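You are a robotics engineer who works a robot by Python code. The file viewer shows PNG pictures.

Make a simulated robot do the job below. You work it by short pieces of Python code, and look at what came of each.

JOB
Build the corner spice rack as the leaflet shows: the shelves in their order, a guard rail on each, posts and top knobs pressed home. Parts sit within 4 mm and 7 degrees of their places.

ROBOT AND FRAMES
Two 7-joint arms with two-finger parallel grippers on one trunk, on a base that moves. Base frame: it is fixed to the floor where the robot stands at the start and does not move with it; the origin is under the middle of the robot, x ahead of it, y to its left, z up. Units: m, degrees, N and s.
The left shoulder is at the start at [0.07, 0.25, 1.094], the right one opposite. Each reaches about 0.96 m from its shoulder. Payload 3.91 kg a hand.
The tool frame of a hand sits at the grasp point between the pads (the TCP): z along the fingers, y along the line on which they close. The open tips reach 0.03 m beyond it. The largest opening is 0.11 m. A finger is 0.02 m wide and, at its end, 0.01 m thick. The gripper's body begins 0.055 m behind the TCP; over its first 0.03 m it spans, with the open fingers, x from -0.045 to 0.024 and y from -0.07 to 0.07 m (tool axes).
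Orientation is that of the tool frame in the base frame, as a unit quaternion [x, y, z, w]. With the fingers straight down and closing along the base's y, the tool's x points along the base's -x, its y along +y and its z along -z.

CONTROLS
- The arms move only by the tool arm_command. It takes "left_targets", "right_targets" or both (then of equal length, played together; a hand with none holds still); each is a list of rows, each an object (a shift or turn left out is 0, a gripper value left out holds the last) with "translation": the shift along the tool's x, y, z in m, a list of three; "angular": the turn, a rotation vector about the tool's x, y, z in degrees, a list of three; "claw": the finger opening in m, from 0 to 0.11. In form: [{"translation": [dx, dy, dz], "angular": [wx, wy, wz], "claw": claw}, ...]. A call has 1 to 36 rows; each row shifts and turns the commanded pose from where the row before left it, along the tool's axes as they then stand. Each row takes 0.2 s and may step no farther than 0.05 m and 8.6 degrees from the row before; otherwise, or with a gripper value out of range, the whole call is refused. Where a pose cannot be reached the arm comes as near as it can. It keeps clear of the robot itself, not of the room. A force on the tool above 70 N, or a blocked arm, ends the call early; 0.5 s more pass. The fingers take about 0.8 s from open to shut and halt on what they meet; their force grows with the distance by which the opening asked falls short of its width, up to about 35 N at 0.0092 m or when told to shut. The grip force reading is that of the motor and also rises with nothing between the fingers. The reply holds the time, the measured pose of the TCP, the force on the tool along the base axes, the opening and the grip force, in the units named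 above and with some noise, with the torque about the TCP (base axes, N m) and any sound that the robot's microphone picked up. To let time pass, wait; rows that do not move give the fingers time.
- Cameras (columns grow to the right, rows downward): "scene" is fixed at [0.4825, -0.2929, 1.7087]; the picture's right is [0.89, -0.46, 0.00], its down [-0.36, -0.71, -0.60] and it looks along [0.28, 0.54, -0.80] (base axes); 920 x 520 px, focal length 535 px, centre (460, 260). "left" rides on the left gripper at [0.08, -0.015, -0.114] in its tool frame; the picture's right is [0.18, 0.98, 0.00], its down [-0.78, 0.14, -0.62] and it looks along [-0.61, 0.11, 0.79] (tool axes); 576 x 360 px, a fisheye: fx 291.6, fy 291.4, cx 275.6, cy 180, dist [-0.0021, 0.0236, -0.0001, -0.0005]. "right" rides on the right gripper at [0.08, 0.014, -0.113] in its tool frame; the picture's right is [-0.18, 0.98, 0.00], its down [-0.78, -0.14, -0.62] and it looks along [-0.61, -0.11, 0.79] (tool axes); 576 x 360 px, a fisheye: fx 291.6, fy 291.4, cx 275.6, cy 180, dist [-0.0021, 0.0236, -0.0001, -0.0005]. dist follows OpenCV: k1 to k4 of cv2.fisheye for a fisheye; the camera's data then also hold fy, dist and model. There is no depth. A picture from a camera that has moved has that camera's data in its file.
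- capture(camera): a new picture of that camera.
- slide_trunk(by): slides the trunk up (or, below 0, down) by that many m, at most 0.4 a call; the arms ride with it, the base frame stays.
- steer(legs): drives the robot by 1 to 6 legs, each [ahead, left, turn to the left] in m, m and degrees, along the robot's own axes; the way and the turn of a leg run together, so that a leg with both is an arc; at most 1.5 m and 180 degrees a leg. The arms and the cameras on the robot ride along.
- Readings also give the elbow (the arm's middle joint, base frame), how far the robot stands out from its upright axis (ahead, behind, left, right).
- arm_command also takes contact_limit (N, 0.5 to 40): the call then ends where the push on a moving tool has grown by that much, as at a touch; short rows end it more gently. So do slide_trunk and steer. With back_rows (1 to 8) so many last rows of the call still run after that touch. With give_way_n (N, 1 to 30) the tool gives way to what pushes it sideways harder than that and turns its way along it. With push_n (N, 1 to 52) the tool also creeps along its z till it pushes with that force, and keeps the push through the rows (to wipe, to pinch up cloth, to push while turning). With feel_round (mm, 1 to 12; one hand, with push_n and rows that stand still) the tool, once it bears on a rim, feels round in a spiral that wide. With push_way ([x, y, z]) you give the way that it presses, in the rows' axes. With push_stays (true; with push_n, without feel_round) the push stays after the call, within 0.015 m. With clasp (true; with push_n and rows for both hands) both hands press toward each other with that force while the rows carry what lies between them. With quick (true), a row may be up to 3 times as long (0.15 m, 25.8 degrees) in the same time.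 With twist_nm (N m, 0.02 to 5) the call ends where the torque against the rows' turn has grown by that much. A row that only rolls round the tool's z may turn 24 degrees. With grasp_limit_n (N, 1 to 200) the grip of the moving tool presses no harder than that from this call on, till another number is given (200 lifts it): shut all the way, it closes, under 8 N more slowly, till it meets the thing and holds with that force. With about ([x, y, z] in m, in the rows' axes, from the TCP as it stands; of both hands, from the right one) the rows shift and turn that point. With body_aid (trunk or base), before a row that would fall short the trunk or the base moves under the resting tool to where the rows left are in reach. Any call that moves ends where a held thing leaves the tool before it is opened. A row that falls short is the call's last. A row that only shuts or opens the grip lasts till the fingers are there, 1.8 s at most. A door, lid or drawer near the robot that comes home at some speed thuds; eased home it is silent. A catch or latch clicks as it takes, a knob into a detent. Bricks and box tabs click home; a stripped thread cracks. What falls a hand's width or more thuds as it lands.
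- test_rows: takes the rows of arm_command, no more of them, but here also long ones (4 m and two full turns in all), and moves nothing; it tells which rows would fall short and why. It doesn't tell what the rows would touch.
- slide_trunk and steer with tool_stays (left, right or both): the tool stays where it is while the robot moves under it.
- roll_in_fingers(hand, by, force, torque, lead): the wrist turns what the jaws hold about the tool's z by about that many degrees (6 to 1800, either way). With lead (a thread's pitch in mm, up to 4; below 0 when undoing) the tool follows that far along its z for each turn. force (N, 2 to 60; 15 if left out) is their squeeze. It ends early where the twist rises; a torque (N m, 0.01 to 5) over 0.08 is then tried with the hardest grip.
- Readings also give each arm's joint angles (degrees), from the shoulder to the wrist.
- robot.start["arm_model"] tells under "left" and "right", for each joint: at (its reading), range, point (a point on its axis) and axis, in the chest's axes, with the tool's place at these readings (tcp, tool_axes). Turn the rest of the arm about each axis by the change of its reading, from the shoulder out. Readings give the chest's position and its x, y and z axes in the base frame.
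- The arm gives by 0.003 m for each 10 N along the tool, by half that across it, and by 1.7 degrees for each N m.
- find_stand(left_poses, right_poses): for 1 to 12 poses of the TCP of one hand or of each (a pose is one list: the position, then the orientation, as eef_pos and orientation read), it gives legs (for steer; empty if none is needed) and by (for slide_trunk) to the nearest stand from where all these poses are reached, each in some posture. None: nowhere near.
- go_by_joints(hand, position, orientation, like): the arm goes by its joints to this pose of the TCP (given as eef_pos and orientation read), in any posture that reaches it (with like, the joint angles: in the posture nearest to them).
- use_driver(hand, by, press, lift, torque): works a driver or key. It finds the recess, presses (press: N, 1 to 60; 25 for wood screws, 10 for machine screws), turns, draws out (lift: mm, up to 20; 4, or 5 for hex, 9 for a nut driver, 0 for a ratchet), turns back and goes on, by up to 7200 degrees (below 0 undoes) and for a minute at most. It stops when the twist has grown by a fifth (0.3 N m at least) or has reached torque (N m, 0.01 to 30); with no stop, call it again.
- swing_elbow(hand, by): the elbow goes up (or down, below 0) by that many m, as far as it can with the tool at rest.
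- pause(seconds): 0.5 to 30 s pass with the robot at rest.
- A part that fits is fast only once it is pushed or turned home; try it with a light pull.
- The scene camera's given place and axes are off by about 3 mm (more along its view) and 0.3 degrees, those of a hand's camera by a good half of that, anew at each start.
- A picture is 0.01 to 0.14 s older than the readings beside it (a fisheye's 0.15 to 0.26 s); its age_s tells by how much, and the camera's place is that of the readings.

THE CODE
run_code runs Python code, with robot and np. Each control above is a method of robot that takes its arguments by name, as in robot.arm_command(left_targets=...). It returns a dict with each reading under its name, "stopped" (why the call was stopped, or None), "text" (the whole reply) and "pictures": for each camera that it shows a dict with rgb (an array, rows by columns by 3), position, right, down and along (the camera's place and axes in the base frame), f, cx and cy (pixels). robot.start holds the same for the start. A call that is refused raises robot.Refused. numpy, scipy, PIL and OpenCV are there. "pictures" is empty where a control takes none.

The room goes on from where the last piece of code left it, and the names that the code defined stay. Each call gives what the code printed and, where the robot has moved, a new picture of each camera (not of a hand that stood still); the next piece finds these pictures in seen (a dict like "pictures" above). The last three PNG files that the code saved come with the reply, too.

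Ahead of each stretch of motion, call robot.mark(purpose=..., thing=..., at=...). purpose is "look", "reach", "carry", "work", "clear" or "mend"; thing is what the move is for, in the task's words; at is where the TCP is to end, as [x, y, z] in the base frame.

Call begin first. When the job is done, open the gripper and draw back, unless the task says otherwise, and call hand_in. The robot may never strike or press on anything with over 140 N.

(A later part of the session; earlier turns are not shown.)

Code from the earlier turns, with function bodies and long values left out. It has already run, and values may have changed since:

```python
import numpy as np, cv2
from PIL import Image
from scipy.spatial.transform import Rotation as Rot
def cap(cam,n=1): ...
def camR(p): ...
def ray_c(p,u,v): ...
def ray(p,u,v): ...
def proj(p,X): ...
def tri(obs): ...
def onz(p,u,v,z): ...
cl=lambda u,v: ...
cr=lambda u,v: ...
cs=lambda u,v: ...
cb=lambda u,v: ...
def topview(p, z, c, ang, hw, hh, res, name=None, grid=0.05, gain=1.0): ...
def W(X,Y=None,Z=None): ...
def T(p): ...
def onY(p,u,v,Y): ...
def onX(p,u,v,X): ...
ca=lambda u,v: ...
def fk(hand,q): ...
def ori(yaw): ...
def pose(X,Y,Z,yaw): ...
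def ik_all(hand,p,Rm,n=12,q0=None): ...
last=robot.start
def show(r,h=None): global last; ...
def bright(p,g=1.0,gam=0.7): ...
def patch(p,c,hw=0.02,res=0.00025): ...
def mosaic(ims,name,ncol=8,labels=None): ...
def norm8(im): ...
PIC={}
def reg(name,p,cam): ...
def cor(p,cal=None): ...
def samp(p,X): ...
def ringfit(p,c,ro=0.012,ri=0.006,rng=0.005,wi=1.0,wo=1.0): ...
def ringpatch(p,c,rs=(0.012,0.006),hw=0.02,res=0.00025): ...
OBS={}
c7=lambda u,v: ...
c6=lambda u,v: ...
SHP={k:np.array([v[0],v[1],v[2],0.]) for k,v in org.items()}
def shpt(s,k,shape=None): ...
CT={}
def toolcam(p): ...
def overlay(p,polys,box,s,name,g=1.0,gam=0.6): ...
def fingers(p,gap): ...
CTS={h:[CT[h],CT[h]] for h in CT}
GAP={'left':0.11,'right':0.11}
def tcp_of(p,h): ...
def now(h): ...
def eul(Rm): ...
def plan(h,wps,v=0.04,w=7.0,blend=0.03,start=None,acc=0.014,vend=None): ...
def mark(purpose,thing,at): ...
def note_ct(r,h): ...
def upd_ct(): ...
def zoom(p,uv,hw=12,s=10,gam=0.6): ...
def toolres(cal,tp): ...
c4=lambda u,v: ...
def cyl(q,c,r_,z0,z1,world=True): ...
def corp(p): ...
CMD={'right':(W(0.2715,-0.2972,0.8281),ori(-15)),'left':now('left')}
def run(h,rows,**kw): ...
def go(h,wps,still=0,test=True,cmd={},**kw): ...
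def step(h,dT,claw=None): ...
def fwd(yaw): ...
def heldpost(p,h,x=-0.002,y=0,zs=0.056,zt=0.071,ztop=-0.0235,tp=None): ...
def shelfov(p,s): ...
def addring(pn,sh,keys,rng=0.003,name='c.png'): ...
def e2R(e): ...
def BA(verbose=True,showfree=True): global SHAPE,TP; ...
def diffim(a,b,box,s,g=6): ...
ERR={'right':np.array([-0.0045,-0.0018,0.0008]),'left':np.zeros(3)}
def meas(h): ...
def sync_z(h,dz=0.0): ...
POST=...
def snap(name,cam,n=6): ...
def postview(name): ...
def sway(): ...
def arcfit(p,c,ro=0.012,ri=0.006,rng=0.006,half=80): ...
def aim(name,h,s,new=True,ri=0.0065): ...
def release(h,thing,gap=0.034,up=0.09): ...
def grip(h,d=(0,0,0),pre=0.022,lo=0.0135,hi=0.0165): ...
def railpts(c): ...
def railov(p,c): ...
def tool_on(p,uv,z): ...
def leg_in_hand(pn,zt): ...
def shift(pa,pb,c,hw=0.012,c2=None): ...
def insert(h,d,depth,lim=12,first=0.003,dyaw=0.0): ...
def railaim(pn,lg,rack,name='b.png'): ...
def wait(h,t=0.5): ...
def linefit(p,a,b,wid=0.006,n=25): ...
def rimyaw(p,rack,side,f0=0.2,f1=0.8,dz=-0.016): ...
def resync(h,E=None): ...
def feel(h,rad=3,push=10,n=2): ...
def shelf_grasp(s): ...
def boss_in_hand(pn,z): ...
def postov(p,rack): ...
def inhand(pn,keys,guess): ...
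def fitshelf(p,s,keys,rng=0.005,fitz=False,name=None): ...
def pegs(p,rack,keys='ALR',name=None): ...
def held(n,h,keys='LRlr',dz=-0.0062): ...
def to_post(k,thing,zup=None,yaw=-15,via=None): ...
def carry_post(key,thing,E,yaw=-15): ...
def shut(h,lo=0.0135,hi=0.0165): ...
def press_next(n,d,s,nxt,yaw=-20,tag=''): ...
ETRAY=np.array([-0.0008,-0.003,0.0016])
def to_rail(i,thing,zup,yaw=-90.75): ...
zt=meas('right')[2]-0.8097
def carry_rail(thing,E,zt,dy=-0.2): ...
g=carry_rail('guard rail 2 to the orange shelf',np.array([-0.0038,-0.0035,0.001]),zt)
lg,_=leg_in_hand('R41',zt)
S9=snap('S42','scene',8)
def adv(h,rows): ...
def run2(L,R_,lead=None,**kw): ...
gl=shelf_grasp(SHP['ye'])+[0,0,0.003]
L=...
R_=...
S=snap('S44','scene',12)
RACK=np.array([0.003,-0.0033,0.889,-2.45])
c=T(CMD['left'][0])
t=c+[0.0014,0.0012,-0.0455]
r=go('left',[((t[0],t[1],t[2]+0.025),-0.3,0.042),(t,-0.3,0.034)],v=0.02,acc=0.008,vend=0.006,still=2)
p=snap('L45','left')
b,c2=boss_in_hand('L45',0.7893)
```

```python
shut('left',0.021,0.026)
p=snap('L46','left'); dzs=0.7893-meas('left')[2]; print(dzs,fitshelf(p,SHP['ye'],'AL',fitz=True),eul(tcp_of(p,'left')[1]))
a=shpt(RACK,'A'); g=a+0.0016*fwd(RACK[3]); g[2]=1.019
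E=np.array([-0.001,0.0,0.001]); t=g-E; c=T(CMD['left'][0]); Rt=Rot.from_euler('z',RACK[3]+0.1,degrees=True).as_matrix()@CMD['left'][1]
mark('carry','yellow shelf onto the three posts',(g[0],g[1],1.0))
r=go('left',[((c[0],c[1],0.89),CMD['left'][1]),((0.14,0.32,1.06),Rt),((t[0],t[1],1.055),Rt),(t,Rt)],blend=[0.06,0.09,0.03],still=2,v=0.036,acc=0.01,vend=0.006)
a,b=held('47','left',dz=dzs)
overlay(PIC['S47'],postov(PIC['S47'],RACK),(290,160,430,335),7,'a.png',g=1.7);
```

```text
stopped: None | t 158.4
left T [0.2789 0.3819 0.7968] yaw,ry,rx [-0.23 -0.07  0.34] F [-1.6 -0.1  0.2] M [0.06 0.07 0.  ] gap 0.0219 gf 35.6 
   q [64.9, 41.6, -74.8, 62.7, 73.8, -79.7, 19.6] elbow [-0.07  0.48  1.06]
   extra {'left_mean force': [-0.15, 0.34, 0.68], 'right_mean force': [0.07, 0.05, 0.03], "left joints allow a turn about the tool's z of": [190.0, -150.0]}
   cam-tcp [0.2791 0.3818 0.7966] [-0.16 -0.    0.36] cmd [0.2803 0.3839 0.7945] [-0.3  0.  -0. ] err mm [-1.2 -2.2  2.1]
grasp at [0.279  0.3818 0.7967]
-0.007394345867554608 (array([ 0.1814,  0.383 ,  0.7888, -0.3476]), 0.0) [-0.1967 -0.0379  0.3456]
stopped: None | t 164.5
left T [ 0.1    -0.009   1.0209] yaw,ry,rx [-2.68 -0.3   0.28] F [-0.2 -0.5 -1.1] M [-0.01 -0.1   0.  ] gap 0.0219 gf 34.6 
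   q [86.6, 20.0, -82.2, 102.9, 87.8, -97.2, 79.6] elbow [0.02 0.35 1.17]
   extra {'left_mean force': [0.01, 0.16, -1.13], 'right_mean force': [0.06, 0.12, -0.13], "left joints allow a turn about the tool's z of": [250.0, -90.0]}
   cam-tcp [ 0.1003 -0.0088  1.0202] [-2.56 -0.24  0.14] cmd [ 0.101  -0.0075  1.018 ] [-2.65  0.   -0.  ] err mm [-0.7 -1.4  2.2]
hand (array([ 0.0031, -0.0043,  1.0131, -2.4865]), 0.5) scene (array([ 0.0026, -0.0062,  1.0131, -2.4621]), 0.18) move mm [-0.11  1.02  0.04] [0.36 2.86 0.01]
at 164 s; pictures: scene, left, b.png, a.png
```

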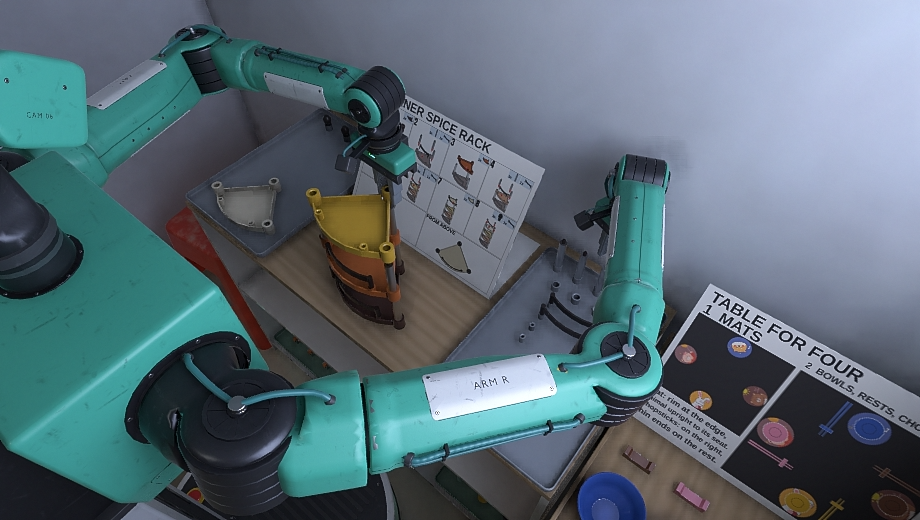

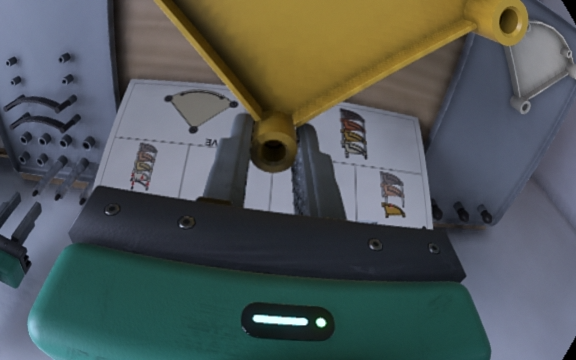

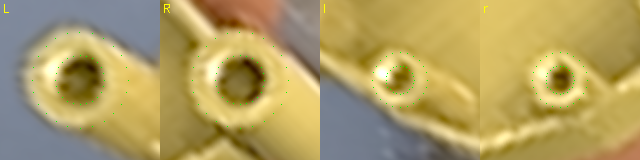

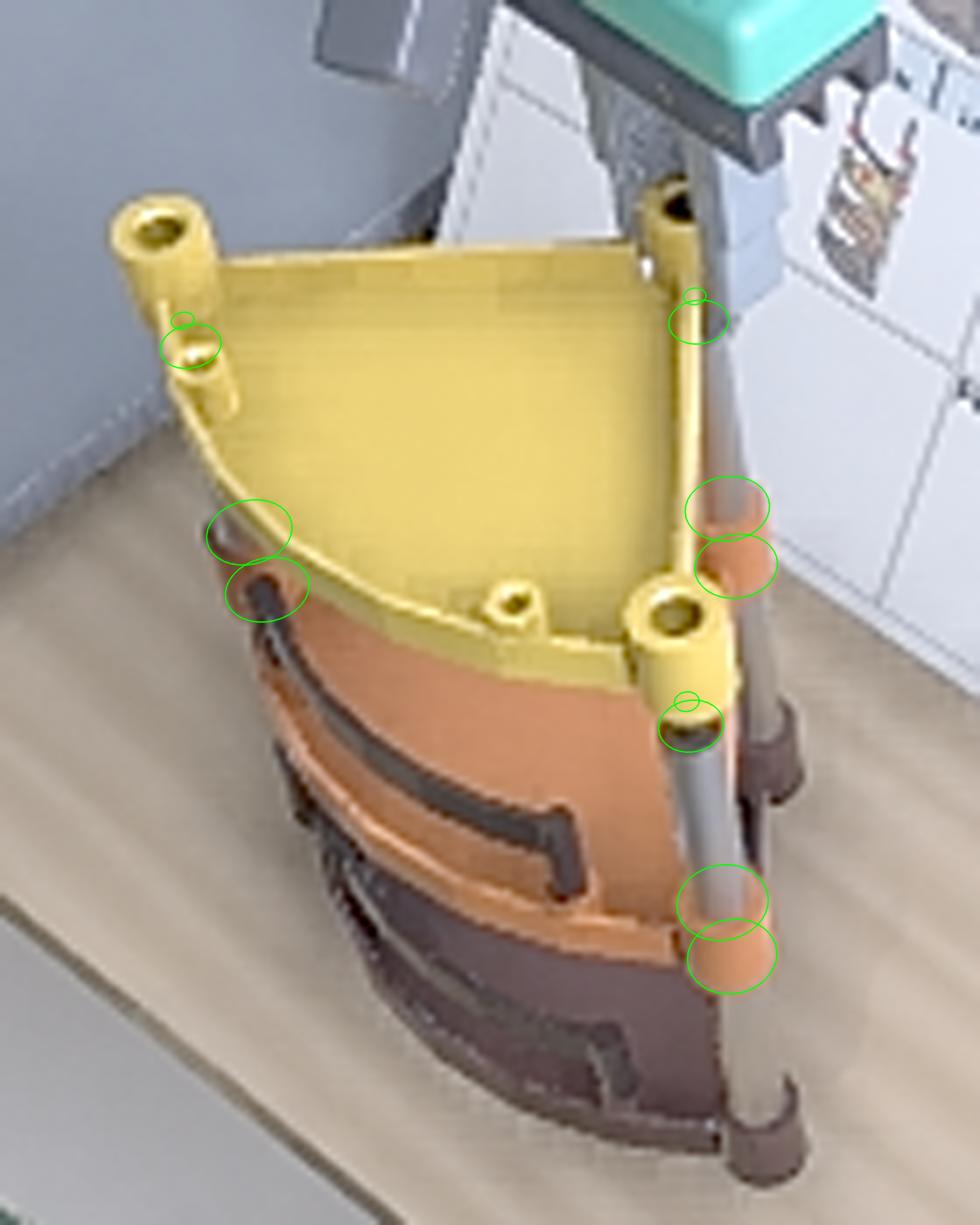

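```python
r=run('left',[step('left',(-0.0002,0.0008,-0.003)),step('left',(-0.0001,0.0003,-0.0035)),{},{}])
a,b=held('48','left',dz=dzs)
```

```text
stopped: None | t 165.3
left T [ 0.0994 -0.0083  1.0144] yaw,ry,rx [-2.68 -0.28  0.17] F [ 0.4  0.5 -1.8] M [-0.01 -0.1   0.01] gap 0.0219 gf 34.8 
   q [85.9, 20.3, -82.6, 103.1, 87.1, -96.6, 79.5] elbow [0.02 0.36 1.16]
   extra {'left_mean force': [-0.02, -0.21, -1.05], 'right_mean force': [-0.01, 0.13, 0.17], "left joints allow a turn about the tool's z of": [250.0, -90.0]}
   cam-tcp [ 0.1003 -0.0079  1.014 ] [-2.63 -0.34  0.01] cmd [ 0.1007 -0.0064  1.0115] [-2.65  0.   -0.  ] err mm [-0.5 -1.5  2.5]
hand (array([ 0.003 , -0.0036,  1.0068, -2.4557]), 0.71) scene (array([ 0.0023, -0.0053,  1.0068, -2.5015]), 0.22) move mm [0.   0.27 0.01] [0.66 2.02 0.05]
at 165 s; pictures: scene, left, b.png
```

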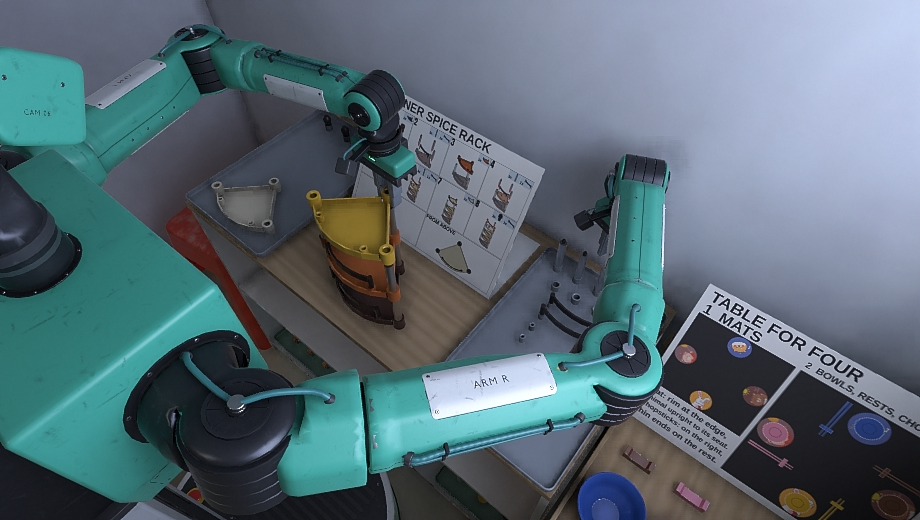

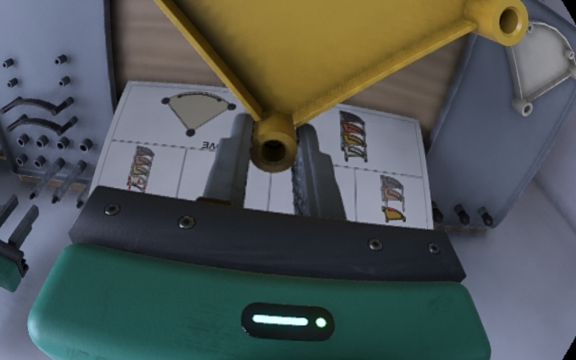

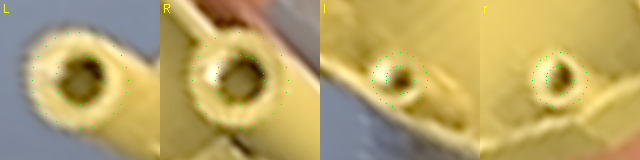

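```python
ERR['left']=np.array([-0.0007,-0.0015,0.002])
r=insert('left',(0,0.0008),0.023,lim=8,first=0.001)
a,b=held('49','left',dz=dzs)
overlay(PIC['S49'],[],(290,160,430,335),7,'a.png',g=1.7);
```

```text
stopped: stopped in row 7 (left hand): the force on the tool changed by as much as was asked; the commanded pose now lies on the row's line, as far along as the tool got | t 167.2
left T [ 0.0993 -0.0062  1.0005] yaw,ry,rx [-2.57 -0.16  0.2 ] F [ 0.7 -0.4  1.3] M [ 0.1  -0.05  0.01] gap 0.0219 gf 35.0 
   q [84.7, 20.4, -83.3, 103.2, 85.9, -96.0, 79.3] elbow [0.02 0.35 1.15]
   extra {"left joints allow a turn about the tool's z of": [250.0, -90.0], 'stopped in row 7 (left hand)': "the force on the tool changed by as much as was asked; the commanded pose now lies on the row's line, as far along as the tool got"}
   cam-tcp [ 0.0992 -0.007   0.9999] [-2.69 -0.13  0.19] cmd [ 0.1007 -0.0056  0.9885] [-2.65  0.   -0.  ] err mm [-1.5 -1.4 11.4]
HEARD None at [ 0.0992 -0.0066  1.0002]
hand (array([ 0.0021, -0.0018,  0.9928, -2.6289]), 0.37) scene (array([ 0.0029, -0.0041,  0.9928, -2.5688]), 0.13) move mm [ 0.87 -1.45  0.18] [0.07 0.77 0.12]
at 167 s; pictures: scene, left, b.png, a.png
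```

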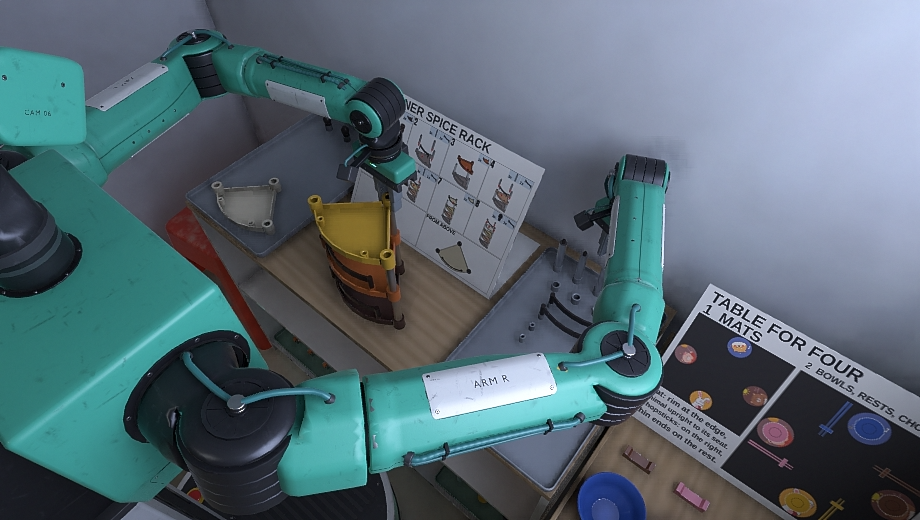

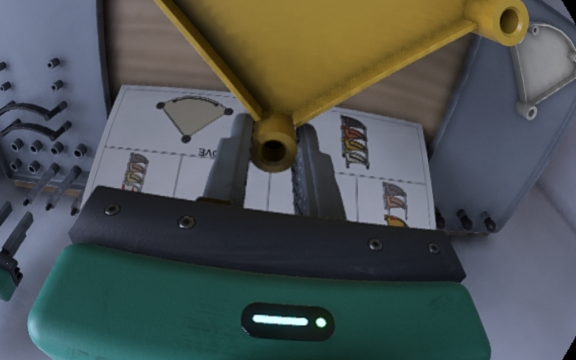

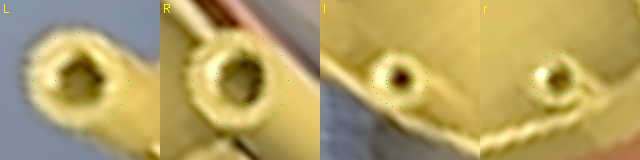

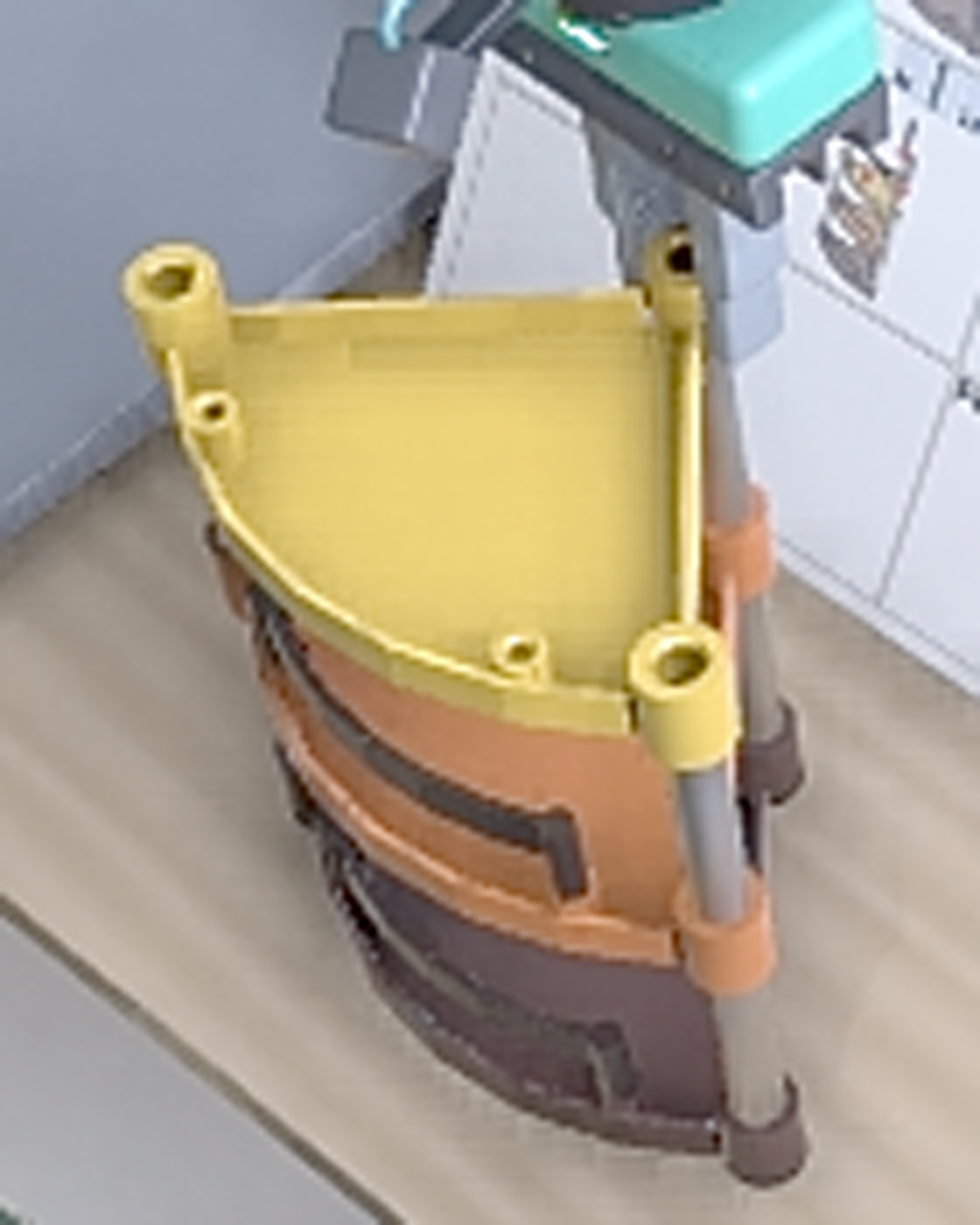

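```python
release('left','yellow shelf',0.042,0.06)
gl=shelf_grasp(SHP['wh'])+[0,0,0.003]; El=np.array([-0.0015,-0.001,0.0025]); t=gl-El; c=T(CMD['left'][0])
L=plan('left',[((c[0],c[1],1.065),CMD['left'][1]),((t[0],0.2,1.05),-1.5),((t[0],t[1],0.92),-0.85),((t[0],t[1],0.84),-0.85)],start=CMD['left'],blend=[0.03,0.08,0.05],v=0.042,vend=0.008)+[{}]*2
print(meas('right')); c=T(CMD['right'][0]); t=np.array([0.3147,-0.3738,0.8295])-np.array([-0.0003,-0.0026,0.002])
R_=plan('right',[((t[0],t[1],0.885),-20),(t,-20)],start=CMD['right'],v=0.02,acc=0.008,vend=0.006)+[{}]*2
mark('reach','post 7 (right hand); cream shelf (left hand)',(0.3147,-0.3738,0.8295))
r=run2(L,R_,lead='left')
Image.fromarray(postview('R50')).save('a.png')
S=snap('S50','scene',12); RACK[2]=0.9925; print(fitshelf(S,RACK,'ALRlr',name='b.png'))
```

```text
stopped: None | t 167.8
left T [ 0.0997 -0.0063  1.0007] yaw,ry,rx [-2.57 -0.08  0.33] F [0.4 0.2 0.9] M [ 0.05  0.04 -0.03] gap 0.0418 gf 0.1 
   q [84.7, 20.4, -83.3, 103.1, 85.9, -96.0, 79.3] elbow [0.02 0.35 1.16]
   extra {'left_mean force': [0.26, 0.01, -0.15], 'right_mean force': [0.31, 0.16, -0.35], "left joints allow a turn about the tool's z of": [250.0, -90.0]}
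   cam-tcp [ 0.0996 -0.007   1.0001] [-2.66 -0.09  0.26] cmd [ 0.1007 -0.0056  0.9978] [-2.65  0.   -0.  ] err mm [-1.2 -1.5  2.3]
[ 0.3146 -0.375   0.9089]
stopped: None | t 172.7
left T [0.092  0.3946 0.8426] yaw,ry,rx [-1.27  0.06  0.25] F [ 0.   0.5 -1.1] M [-0.01  0.01  0.  ] gap 0.0418 gf 0.0 
   q [67.5, 68.4, -85.7, 105.5, 77.1, -76.3, 36.9] elbow [-0.21  0.6   1.13]
right T [ 0.3137 -0.3736  0.83  ] yaw,ry,rx [-19.87   0.09  -0.21] F [ 0.  -0.4  0. ] M [0.02 0.01 0.01] gap 0.0324 gf 0.1 
   q [72.6, 36.7, -83.1, 58.0, -100.1, 79.6, -138.5] elbow [-0.04 -0.49  1.09]
   extra {'left_mean force': [-0.01, -0.35, -0.07], 'right_mean force': [-0.26, 0.06, 0.05], "left joints allow a turn about the tool's z of": [210.0, -130.0], "right joints allow a turn about the tool's z of": [310.0, -30.0]}
left meas [0.0923 0.3945 0.8427] err mm [-0.4 -0.5  2.7] cmd eul [-0.85  0.   -0.  ]
right meas [ 0.3139 -0.3737  0.8299] err mm [-1.1 -2.5  2.4] cmd eul [-20.   0.  -0.]
(array([ 0.0025, -0.0036,  0.9925, -2.6285]), 0.1)
at 173 s; pictures: scene, right, left, a.png, b.png
```

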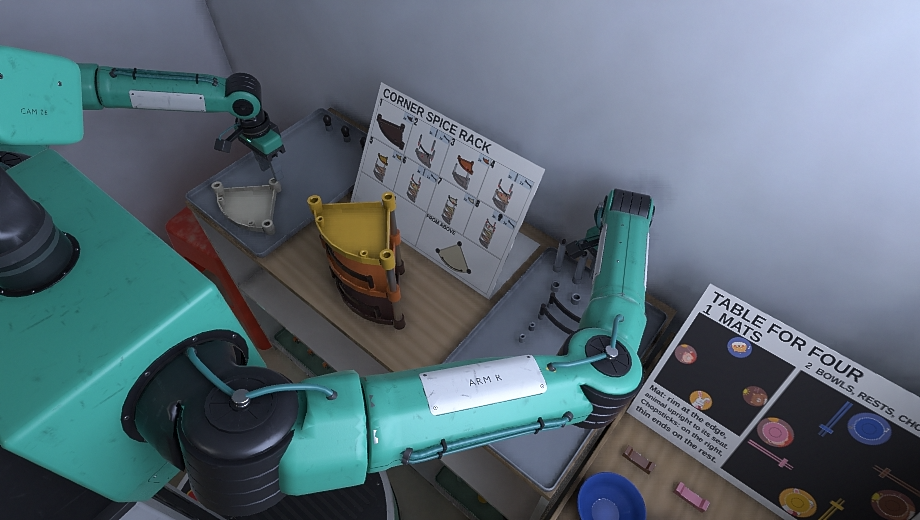

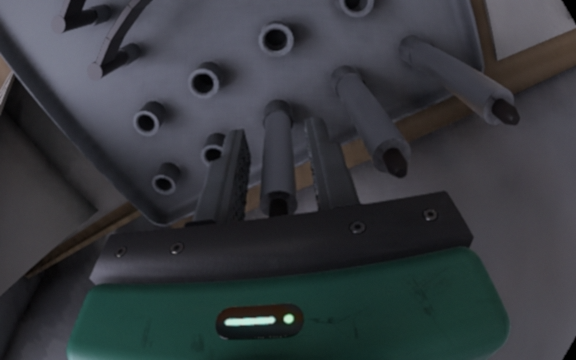

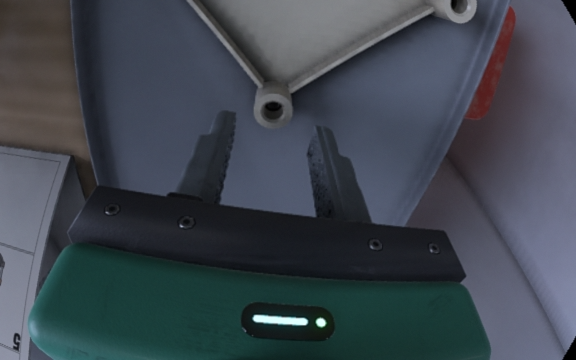

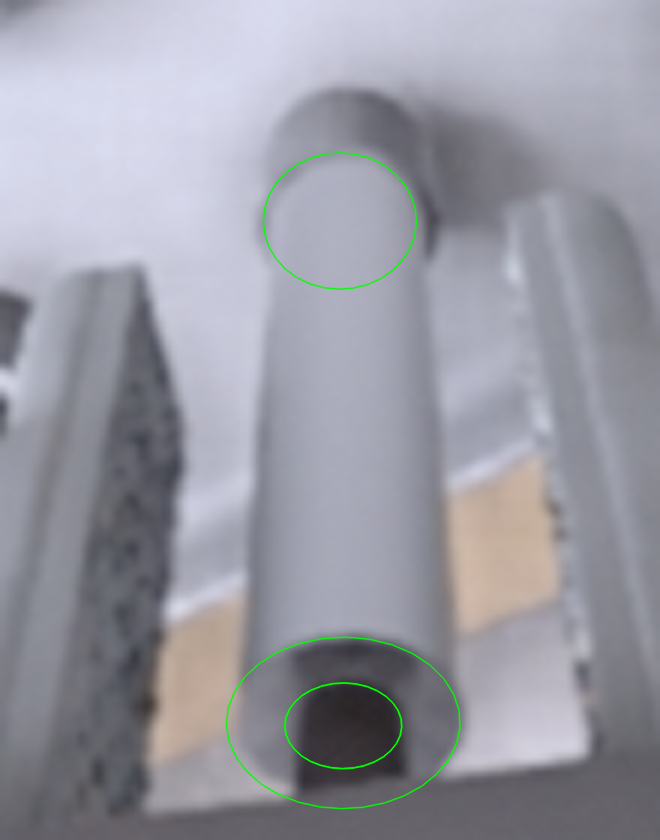

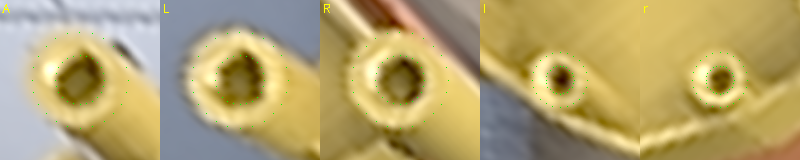

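```python
RACK=np.array([0.0026,-0.0034,0.9925,-2.63])
shut('right')
s=carry_post('L','post 7 to the left socket of the yellow shelf',np.array([-0.0047,-0.0027,0.0005]))
d,im=aim('R51','right',s); mosaic([im],'a.png'); print(fitshelf(PIC['R51'],RACK,'Rlr',fitz=True)); sway()
```

```text
stopped: None | t 173.3
right T [ 0.314  -0.3737  0.83  ] yaw,ry,rx [-19.87   0.19  -0.17] F [-1.1  0.4  0.2] M [-0.02  0.02  0.02] gap 0.015 gf 35.3 
   q [72.7, 36.7, -83.1, 57.8, -100.1, 79.6, -138.6] elbow [-0.04 -0.49  1.09]
   extra {'left_mean force': [-0.09, -0.12, -0.17], 'right_mean force': [0.01, -0.03, 0.21], "right joints allow a turn about the tool's z of": [310.0, -30.0]}
   cam-tcp [ 0.3145 -0.374   0.8299] [-19.86   0.15  -0.22] cmd [ 0.315  -0.3712  0.8275] [-20.   0.  -0.] err mm [-0.5 -2.8  2.4]
grasp at [ 0.3143 -0.3739  0.8299]
stopped: None | t 179.2
right T [0.0105 0.0923 1.0684] yaw,ry,rx [-15.05   0.18  -0.18] F [-0.1 -0.2  1. ] M [0. 0. 0.] gap 0.0149 gf 34.9 
   q [95.2, 4.4, -84.2, 102.6, -83.5, 95.1, -65.8] elbow [ 0.04 -0.28  1.22]
   extra {'left_mean force': [0.32, -0.15, 0.09], 'right_mean force': [0.15, 0.25, -0.53], "right joints allow a turn about the tool's z of": [240.0, -100.0]}
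   cam-tcp [0.009  0.0909 1.0674] [-15.14   0.32  -0.26] cmd [0.0117 0.0947 1.067 ] [-15.   0.  -0.] err mm [-2.6 -3.8  0.4]
R51 socket [0.0068 0.0914 0.9925] expected [0.007  0.092  0.9925] axis [0.0095 0.0914 1.0079] move mm [-2.8 -0. ]
(array([ 0.0025, -0.0042,  0.9927, -2.4514]), 0.04)
chest [-0.422  -0.0164  1.1873] [[0.911, 0.4124, -0.0037], [-0.4125, 0.911, -0.0019], [0.0026, 0.0032, 1.0]] left [0.0932 0.3937 0.8422] [0.2021, 0.1536, 24.3]
at 179 s; pictures: scene, right, a.png
```

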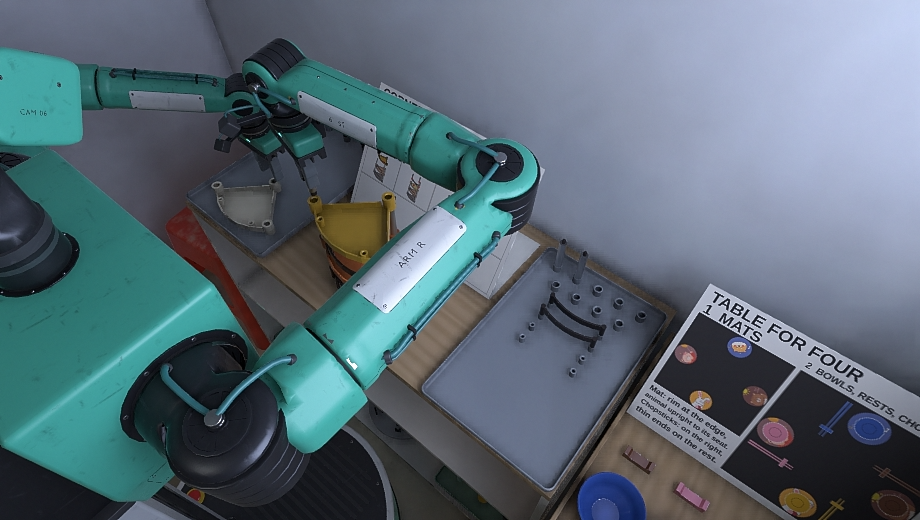

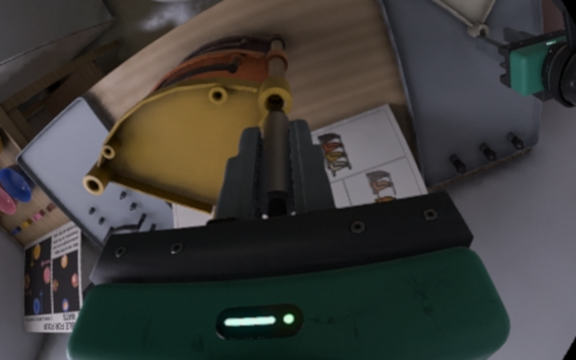

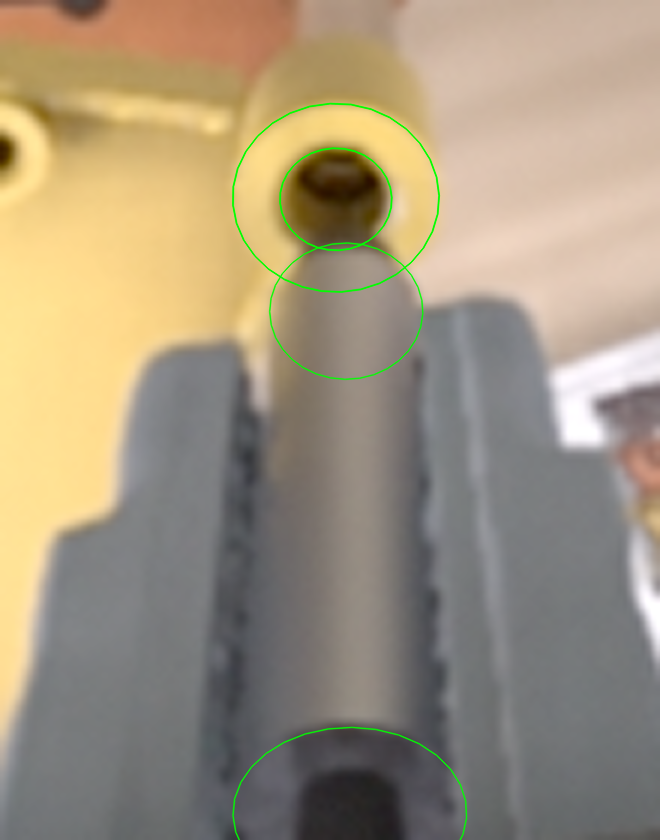

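```python
POST['pb1']=(0.3148,-0.3238); POST['pb0']=(0.3151,-0.2738)
print(press_next(7,(-0.0028,0.0001),s,'pb1',yaw=-15))
```

```text
stopped: stopped in row 9 (right hand): the force on the tool changed by as much as was asked; the commanded pose now lies on the row's line, as far along as the tool got | t 181.6
right T [0.0069 0.0935 1.0425] yaw,ry,rx [-15.05   0.11   0.04] F [ 0.1  0.5 -0.3] M [ 0.03 -0.    0.02] gap 0.0149 gf 34.8 
   q [93.3, 4.4, -86.0, 103.6, -86.0, 93.3, -65.2] elbow [ 0.05 -0.27  1.21]
   extra {"right joints allow a turn about the tool's z of": [240.0, -100.0], 'heard': 'snap', 'stopped in row 9 (right hand)': "the force on the tool changed by as much as was asked; the commanded pose now lies on the row's line, as far along as the tool got"}
   cam-tcp [0.0058 0.0928 1.043 ] [-15.     0.17  -0.09] cmd [0.0089 0.0948 1.033 ] [-15.   0.  -0.] err mm [-3.1 -2.1 10. ]
HEARD snap at [0.0063 0.0931 1.0428]
stopped: None | t 182.2
right T [0.0055 0.0926 1.0423] yaw,ry,rx [-15.05   0.25  -0.03] F [ 0.3  0.5 -0.4] M [ 0.03 -0.01  0.  ] gap 0.0339 gf 0.0 
   q [93.3, 4.5, -86.0, 103.7, -85.9, 93.3, -65.2] elbow [ 0.05 -0.28  1.21]
   extra {'left_mean force': [0.37, 0.15, 0.16], 'right_mean force': [-0.34, 0.39, 0.29], "right joints allow a turn about the tool's z of": [240.0, -100.0]}
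   cam-tcp [0.0054 0.0925 1.043 ] [-14.99   0.25  -0.13] cmd [0.0089 0.0948 1.042 ] [-15.   0.  -0.] err mm [-3.5 -2.4  1.1]
stopped: None | t 187.3
right T [ 0.314  -0.3236  0.8309] yaw,ry,rx [-15.05   0.25  -0.03] F [-0.2 -0.5  0.3] M [ 0.03 -0.    0.02] gap 0.0339 gf 0.0 
   q [74.9, 33.8, -87.9, 59.9, -97.8, 78.3, -137.9] elbow [-0.02 -0.47  1.1 ]
   extra {'left_mean force': [0.09, 0.32, 0.13], 'right_mean force': [0.17, -0.16, 0.19], "right joints allow a turn about the tool's z of": [310.0, -30.0]}
   cam-tcp [ 0.3132 -0.3247  0.8301] [-15.12   0.19  -0.06] cmd [ 0.3156 -0.3208  0.8279] [-15.   0.  -0.] err mm [-2.4 -3.9  2.2]
[ 0.3136 -0.3241  0.8305]
True
at 187 s; pictures: scene, right, a.png
```

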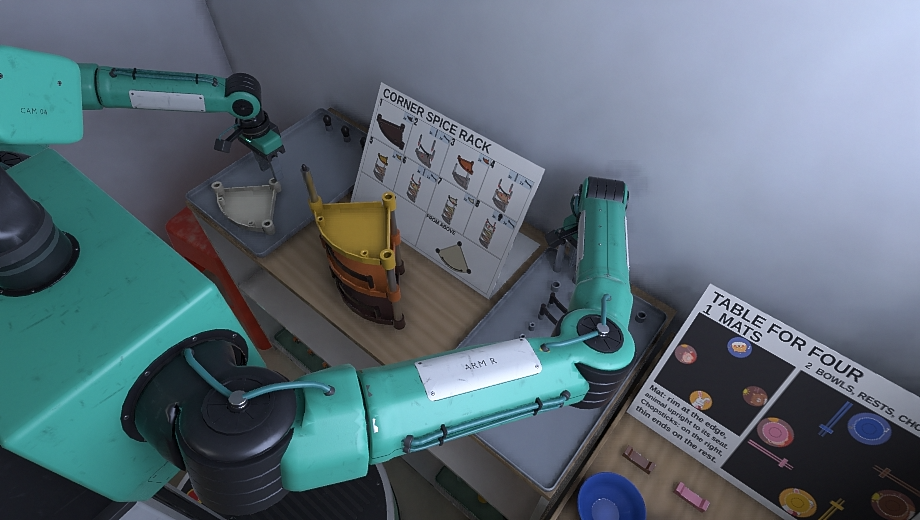

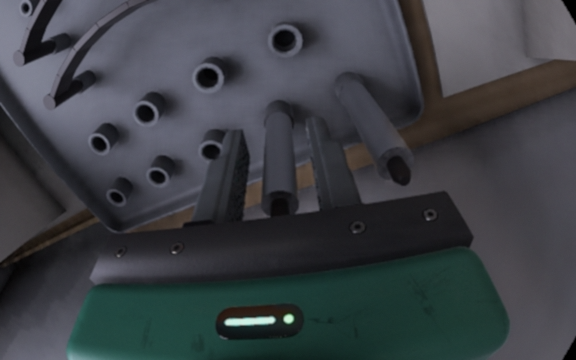

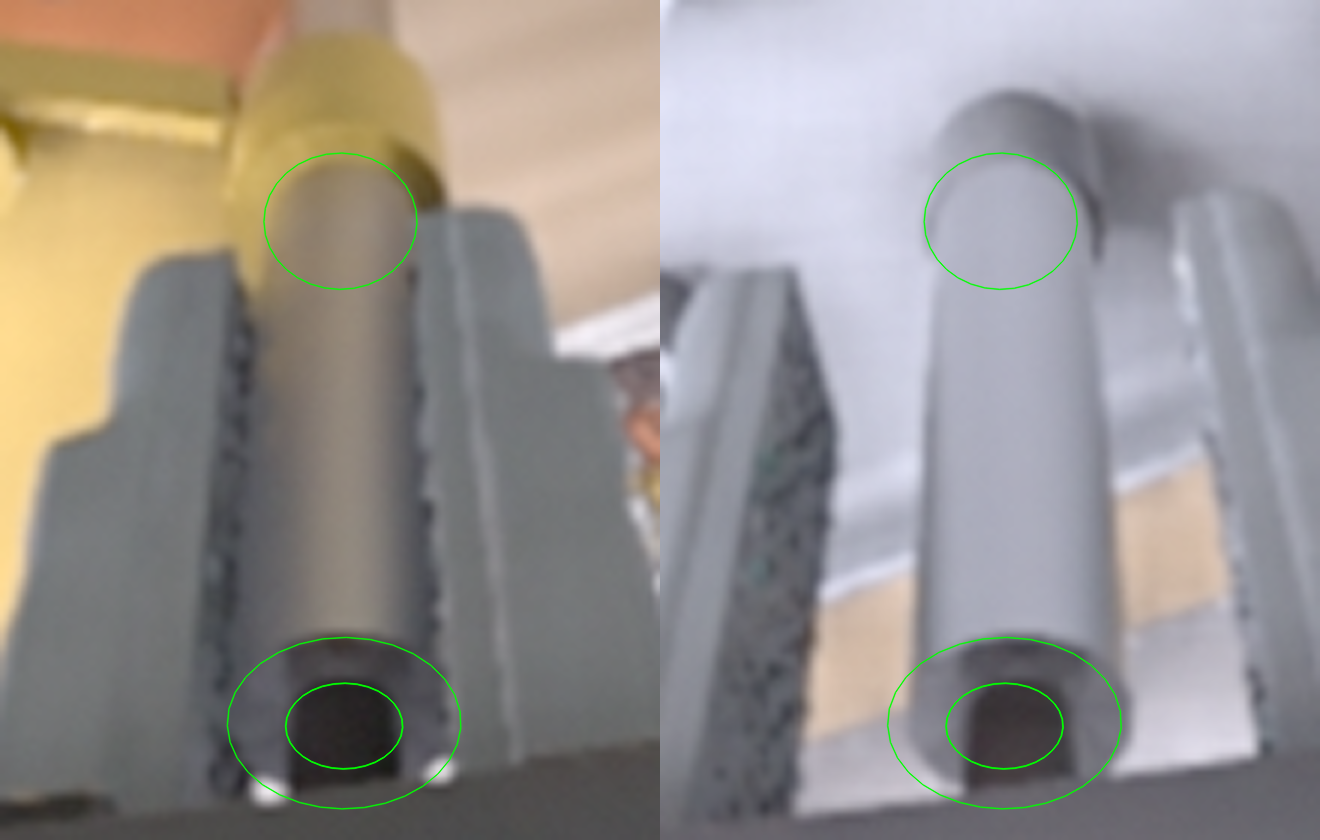

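```python
grip('right',(-0.0004,0.0006,0.0004)); print(meas('right'))
s=carry_post('A','post 8 to the corner socket of the yellow shelf',np.array([-0.0028,-0.0025,0.0005]))
d,im=aim('R52','right',s); mosaic([im],'a.png')
# the leaflet's right edge, for the last post
def edgeov(p): 
    return [proj(cor(p),W(np.linspace([0.168,Y,0.76],[0.323,Y,1.017],20))) for Y in (-0.2,-0.21)]
mosaic([overlay(PIC[n],edgeov(PIC[n]),(0,0,576,360),2,None) for n in ('R2','R52')],'b.png',1)
```

```text
stopped: None | t 188.3
right T [ 0.3144 -0.3228  0.8296] yaw,ry,rx [-15.17   0.29  -0.14] F [ 0.3 -0.5 -0.1] M [ 0.03  0.02 -0.01] gap 0.015 gf 34.6 
   q [74.9, 33.6, -87.9, 59.6, -97.7, 78.3, -138.0] elbow [-0.02 -0.47  1.1 ]
   extra {"right joints allow a turn about the tool's z of": [310.0, -30.0]}
   cam-tcp [ 0.3144 -0.3248  0.8302] [-15.09   0.23  -0.1 ] cmd [ 0.3161 -0.3203  0.8275] [-15.   0.  -0.] err mm [-1.8 -4.5  2.7]
[ 0.3144 -0.3238  0.8299]
stopped: None | t 192.8
right T [ 0.1    -0.0068  1.0684] yaw,ry,rx [-15.17   0.29  -0.14] F [ 0.8 -0.7  0.6] M [-0.04 -0.01 -0.01] gap 0.015 gf 35.3 
   q [94.7, 18.1, -84.8, 100.4, -84.3, 95.8, -81.8] elbow [ 0.03 -0.37  1.22]
   extra {'left_mean force': [0.24, -0.24, 0.17], 'right_mean force': [0.1, 0.18, -0.61], "right joints allow a turn about the tool's z of": [290.0, -90.0]}
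   cam-tcp [ 0.0987 -0.0078  1.0687] [-15.09   0.22  -0.18] cmd [ 0.1008 -0.0053  1.067 ] [-15.   0.  -0.] err mm [-2.2 -2.5  1.7]
R52 socket [ 0.0984 -0.0079  0.9925] expected [ 0.098  -0.0078  0.9925] axis [ 0.099  -0.0075  1.0086] move mm [-0.6 -0.4]
at 193 s; pictures: scene, right, a.png, b.png
```

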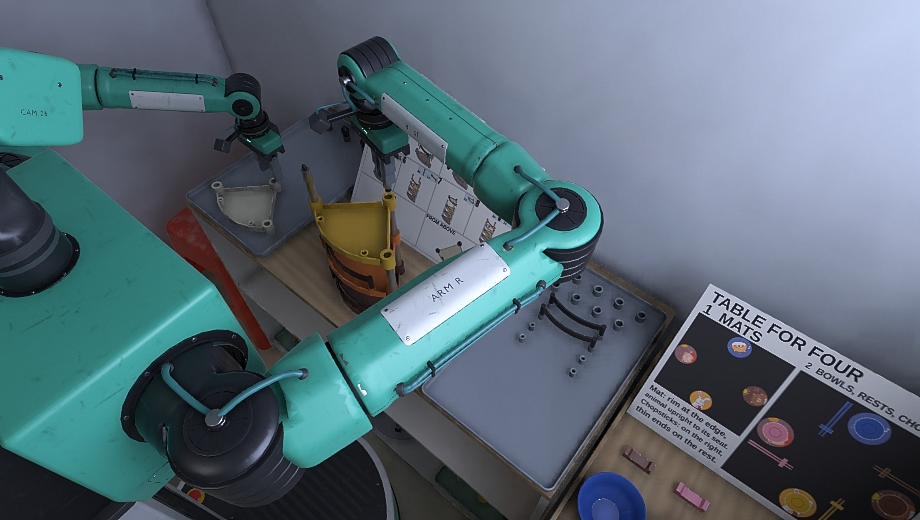

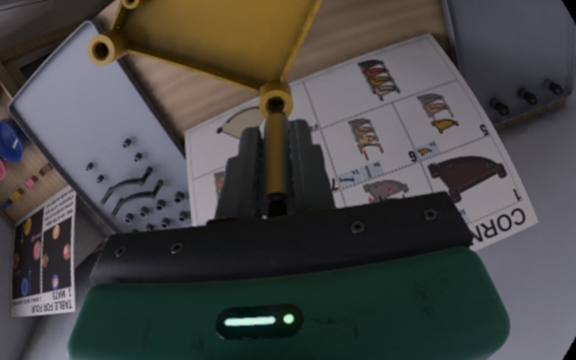

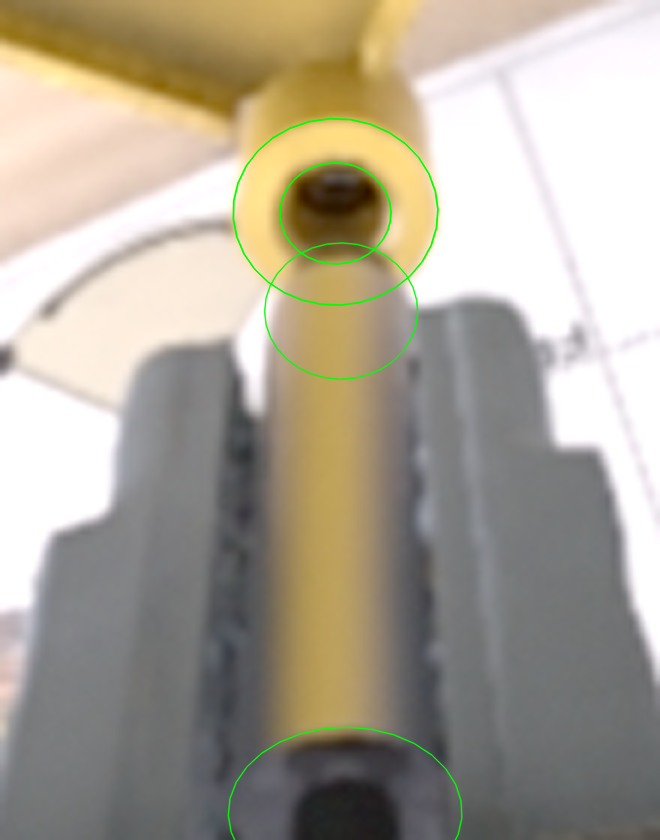

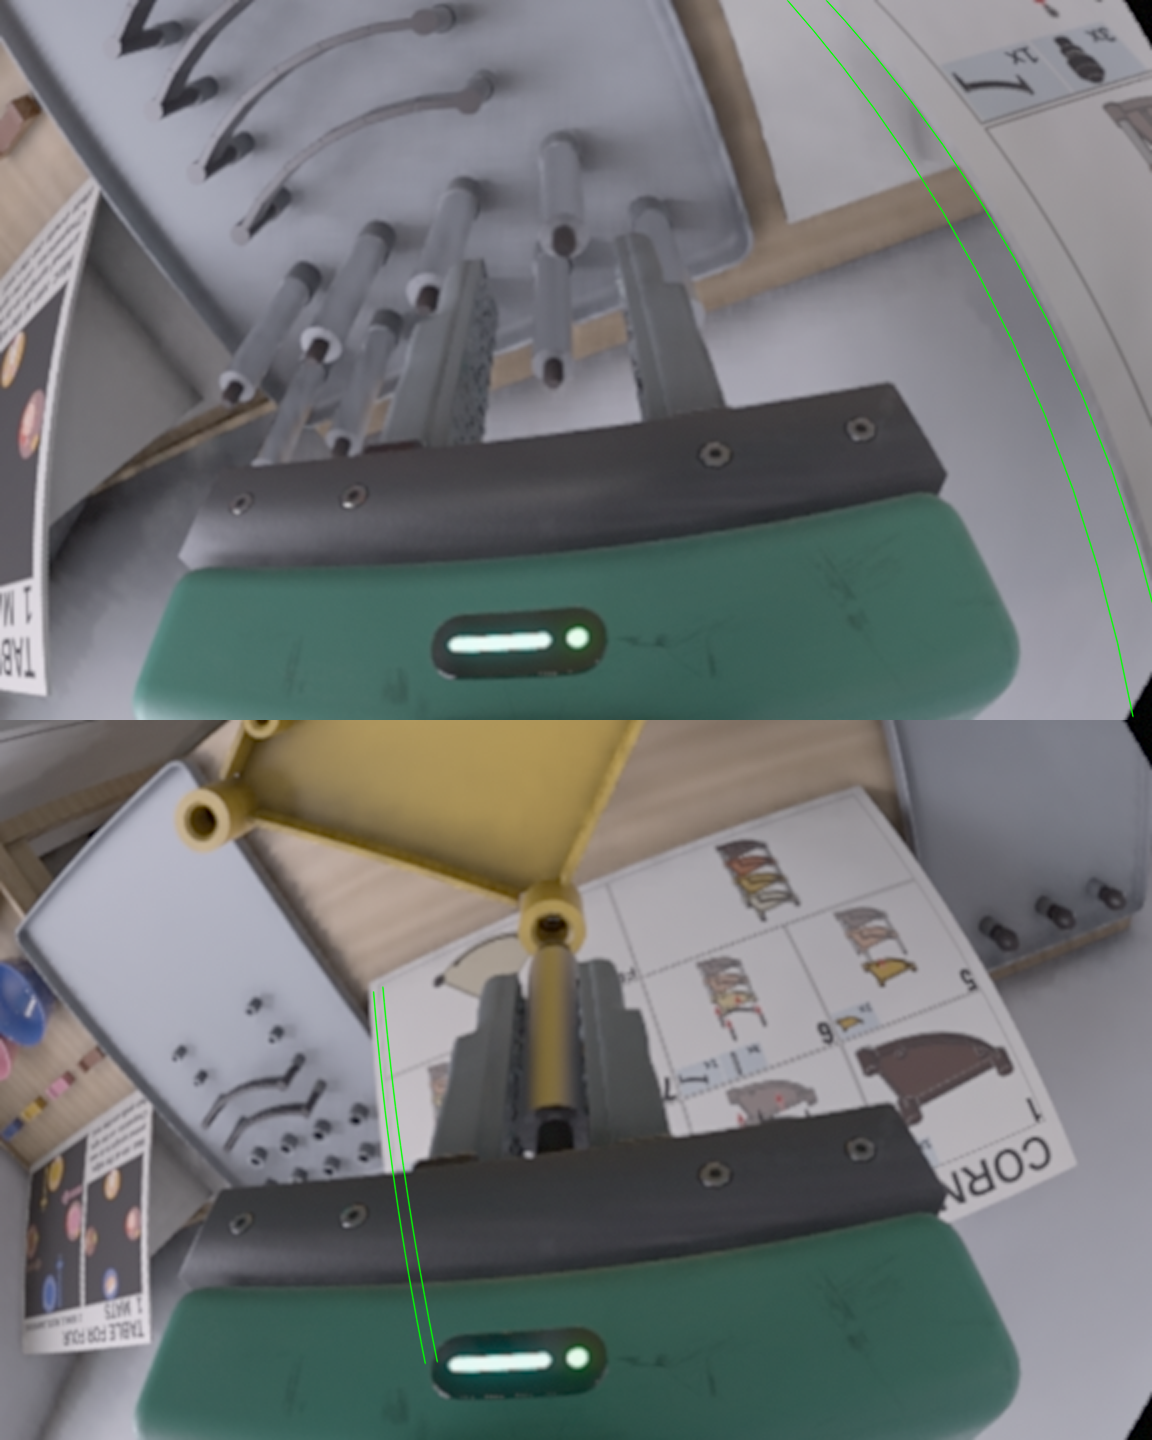

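```python
ok=press_next(8,(-0.0017,-0.0001),s,None); print(ok)
if ok:
    release('right','post 8')
    ETRAY=np.array([-0.0016,-0.0033,0.0022])
    c=T(CMD['right'][0]); t=np.r_[0.3147,-0.2735,0.8295]-ETRAY
    mark('reach','post 9',t+ETRAY)
    r=go('right',[((c[0],c[1],1.15),-15),((0.14,-0.30,1.12),-8,0.064),((t[0],t[1]-0.03,0.96),-5),((t[0],t[1]-0.015,0.90),-5),((t[0],t[1]-0.013,0.85),-5,0.062),(t,-5,0.036)],blend=[0.04,0.08,0.03,0.02,0.012],still=2,v=0.042,vend=0.005)
    Image.fromarray(postview('Rg9')).save('b.png'); print(meas('right'))
```

```text
stopped: stopped in row 9 (right hand): the force on the tool changed by as much as was asked; the commanded pose now lies on the row's line, as far along as the tool got | t 195.3
right T [ 0.0977 -0.0083  1.0432] yaw,ry,rx [-15.17   0.25  -0.03] F [0.3 0.4 0.3] M [ 0.05 -0.01  0.01] gap 0.015 gf 35.3 
   q [92.7, 18.4, -86.1, 101.3, -86.5, 94.1, -81.5] elbow [ 0.03 -0.37  1.21]
   extra {"right joints allow a turn about the tool's z of": [250.0, -90.0], 'heard': 'snap', 'stopped in row 9 (right hand)': "the force on the tool changed by as much as was asked; the commanded pose now lies on the row's line, as far along as the tool got"}
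   cam-tcp [ 0.0975 -0.0073  1.0426] [-15.05   0.31  -0.04] cmd [ 0.0991 -0.0054  1.033 ] [-15.   0.  -0.] err mm [-1.6 -2.   9.6]
HEARD snap at [ 0.0976 -0.0078  1.0429]
True
stopped: None | t 195.9
right T [ 0.0972 -0.0081  1.0436] yaw,ry,rx [-15.17   0.29  -0.14] F [-0.8  0.4  0. ] M [ 0.02 -0.02  0.02] gap 0.0341 gf 0.1 
   q [92.7, 18.4, -86.1, 101.4, -86.4, 94.1, -81.4] elbow [ 0.03 -0.37  1.21]
   extra {'left_mean force': [0.01, 0.19, 0.1], 'right_mean force': [0.12, -0.21, -0.21], "right joints allow a turn about the tool's z of": [250.0, -90.0]}
   cam-tcp [ 0.0963 -0.0069  1.0429] [-15.13   0.39  -0.05] cmd [ 0.0991 -0.0054  1.042 ] [-15.   0.  -0.] err mm [-2.8 -1.6  0.9]
stopped: None | t 201.1
right T [ 0.3149 -0.2741  0.8281] yaw,ry,rx [-4.77  0.2  -0.3 ] F [ 0.3 -0.8 -0.1] M [-0.01 -0.03  0.01] gap 0.0362 gf 0.1 
   q [76.8, 29.7, -91.9, 60.4, -96.2, 77.2, -143.2] elbow [-0.   -0.45  1.11]
   extra {'left_mean force': [0.15, 0.23, -0.04], 'right_mean force': [0.23, -0.31, -0.3], "right joints allow a turn about the tool's z of": [320.0, -20.0]}
   cam-tcp [ 0.3138 -0.2738  0.8267] [-4.83  0.29 -0.29] cmd [ 0.3163 -0.2702  0.8273] [-5.  0. -0.] err mm [-2.5 -3.6 -0.6]
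[ 0.3143 -0.2739  0.8274]
at 201 s; pictures: scene, right, a.png, b.png
```

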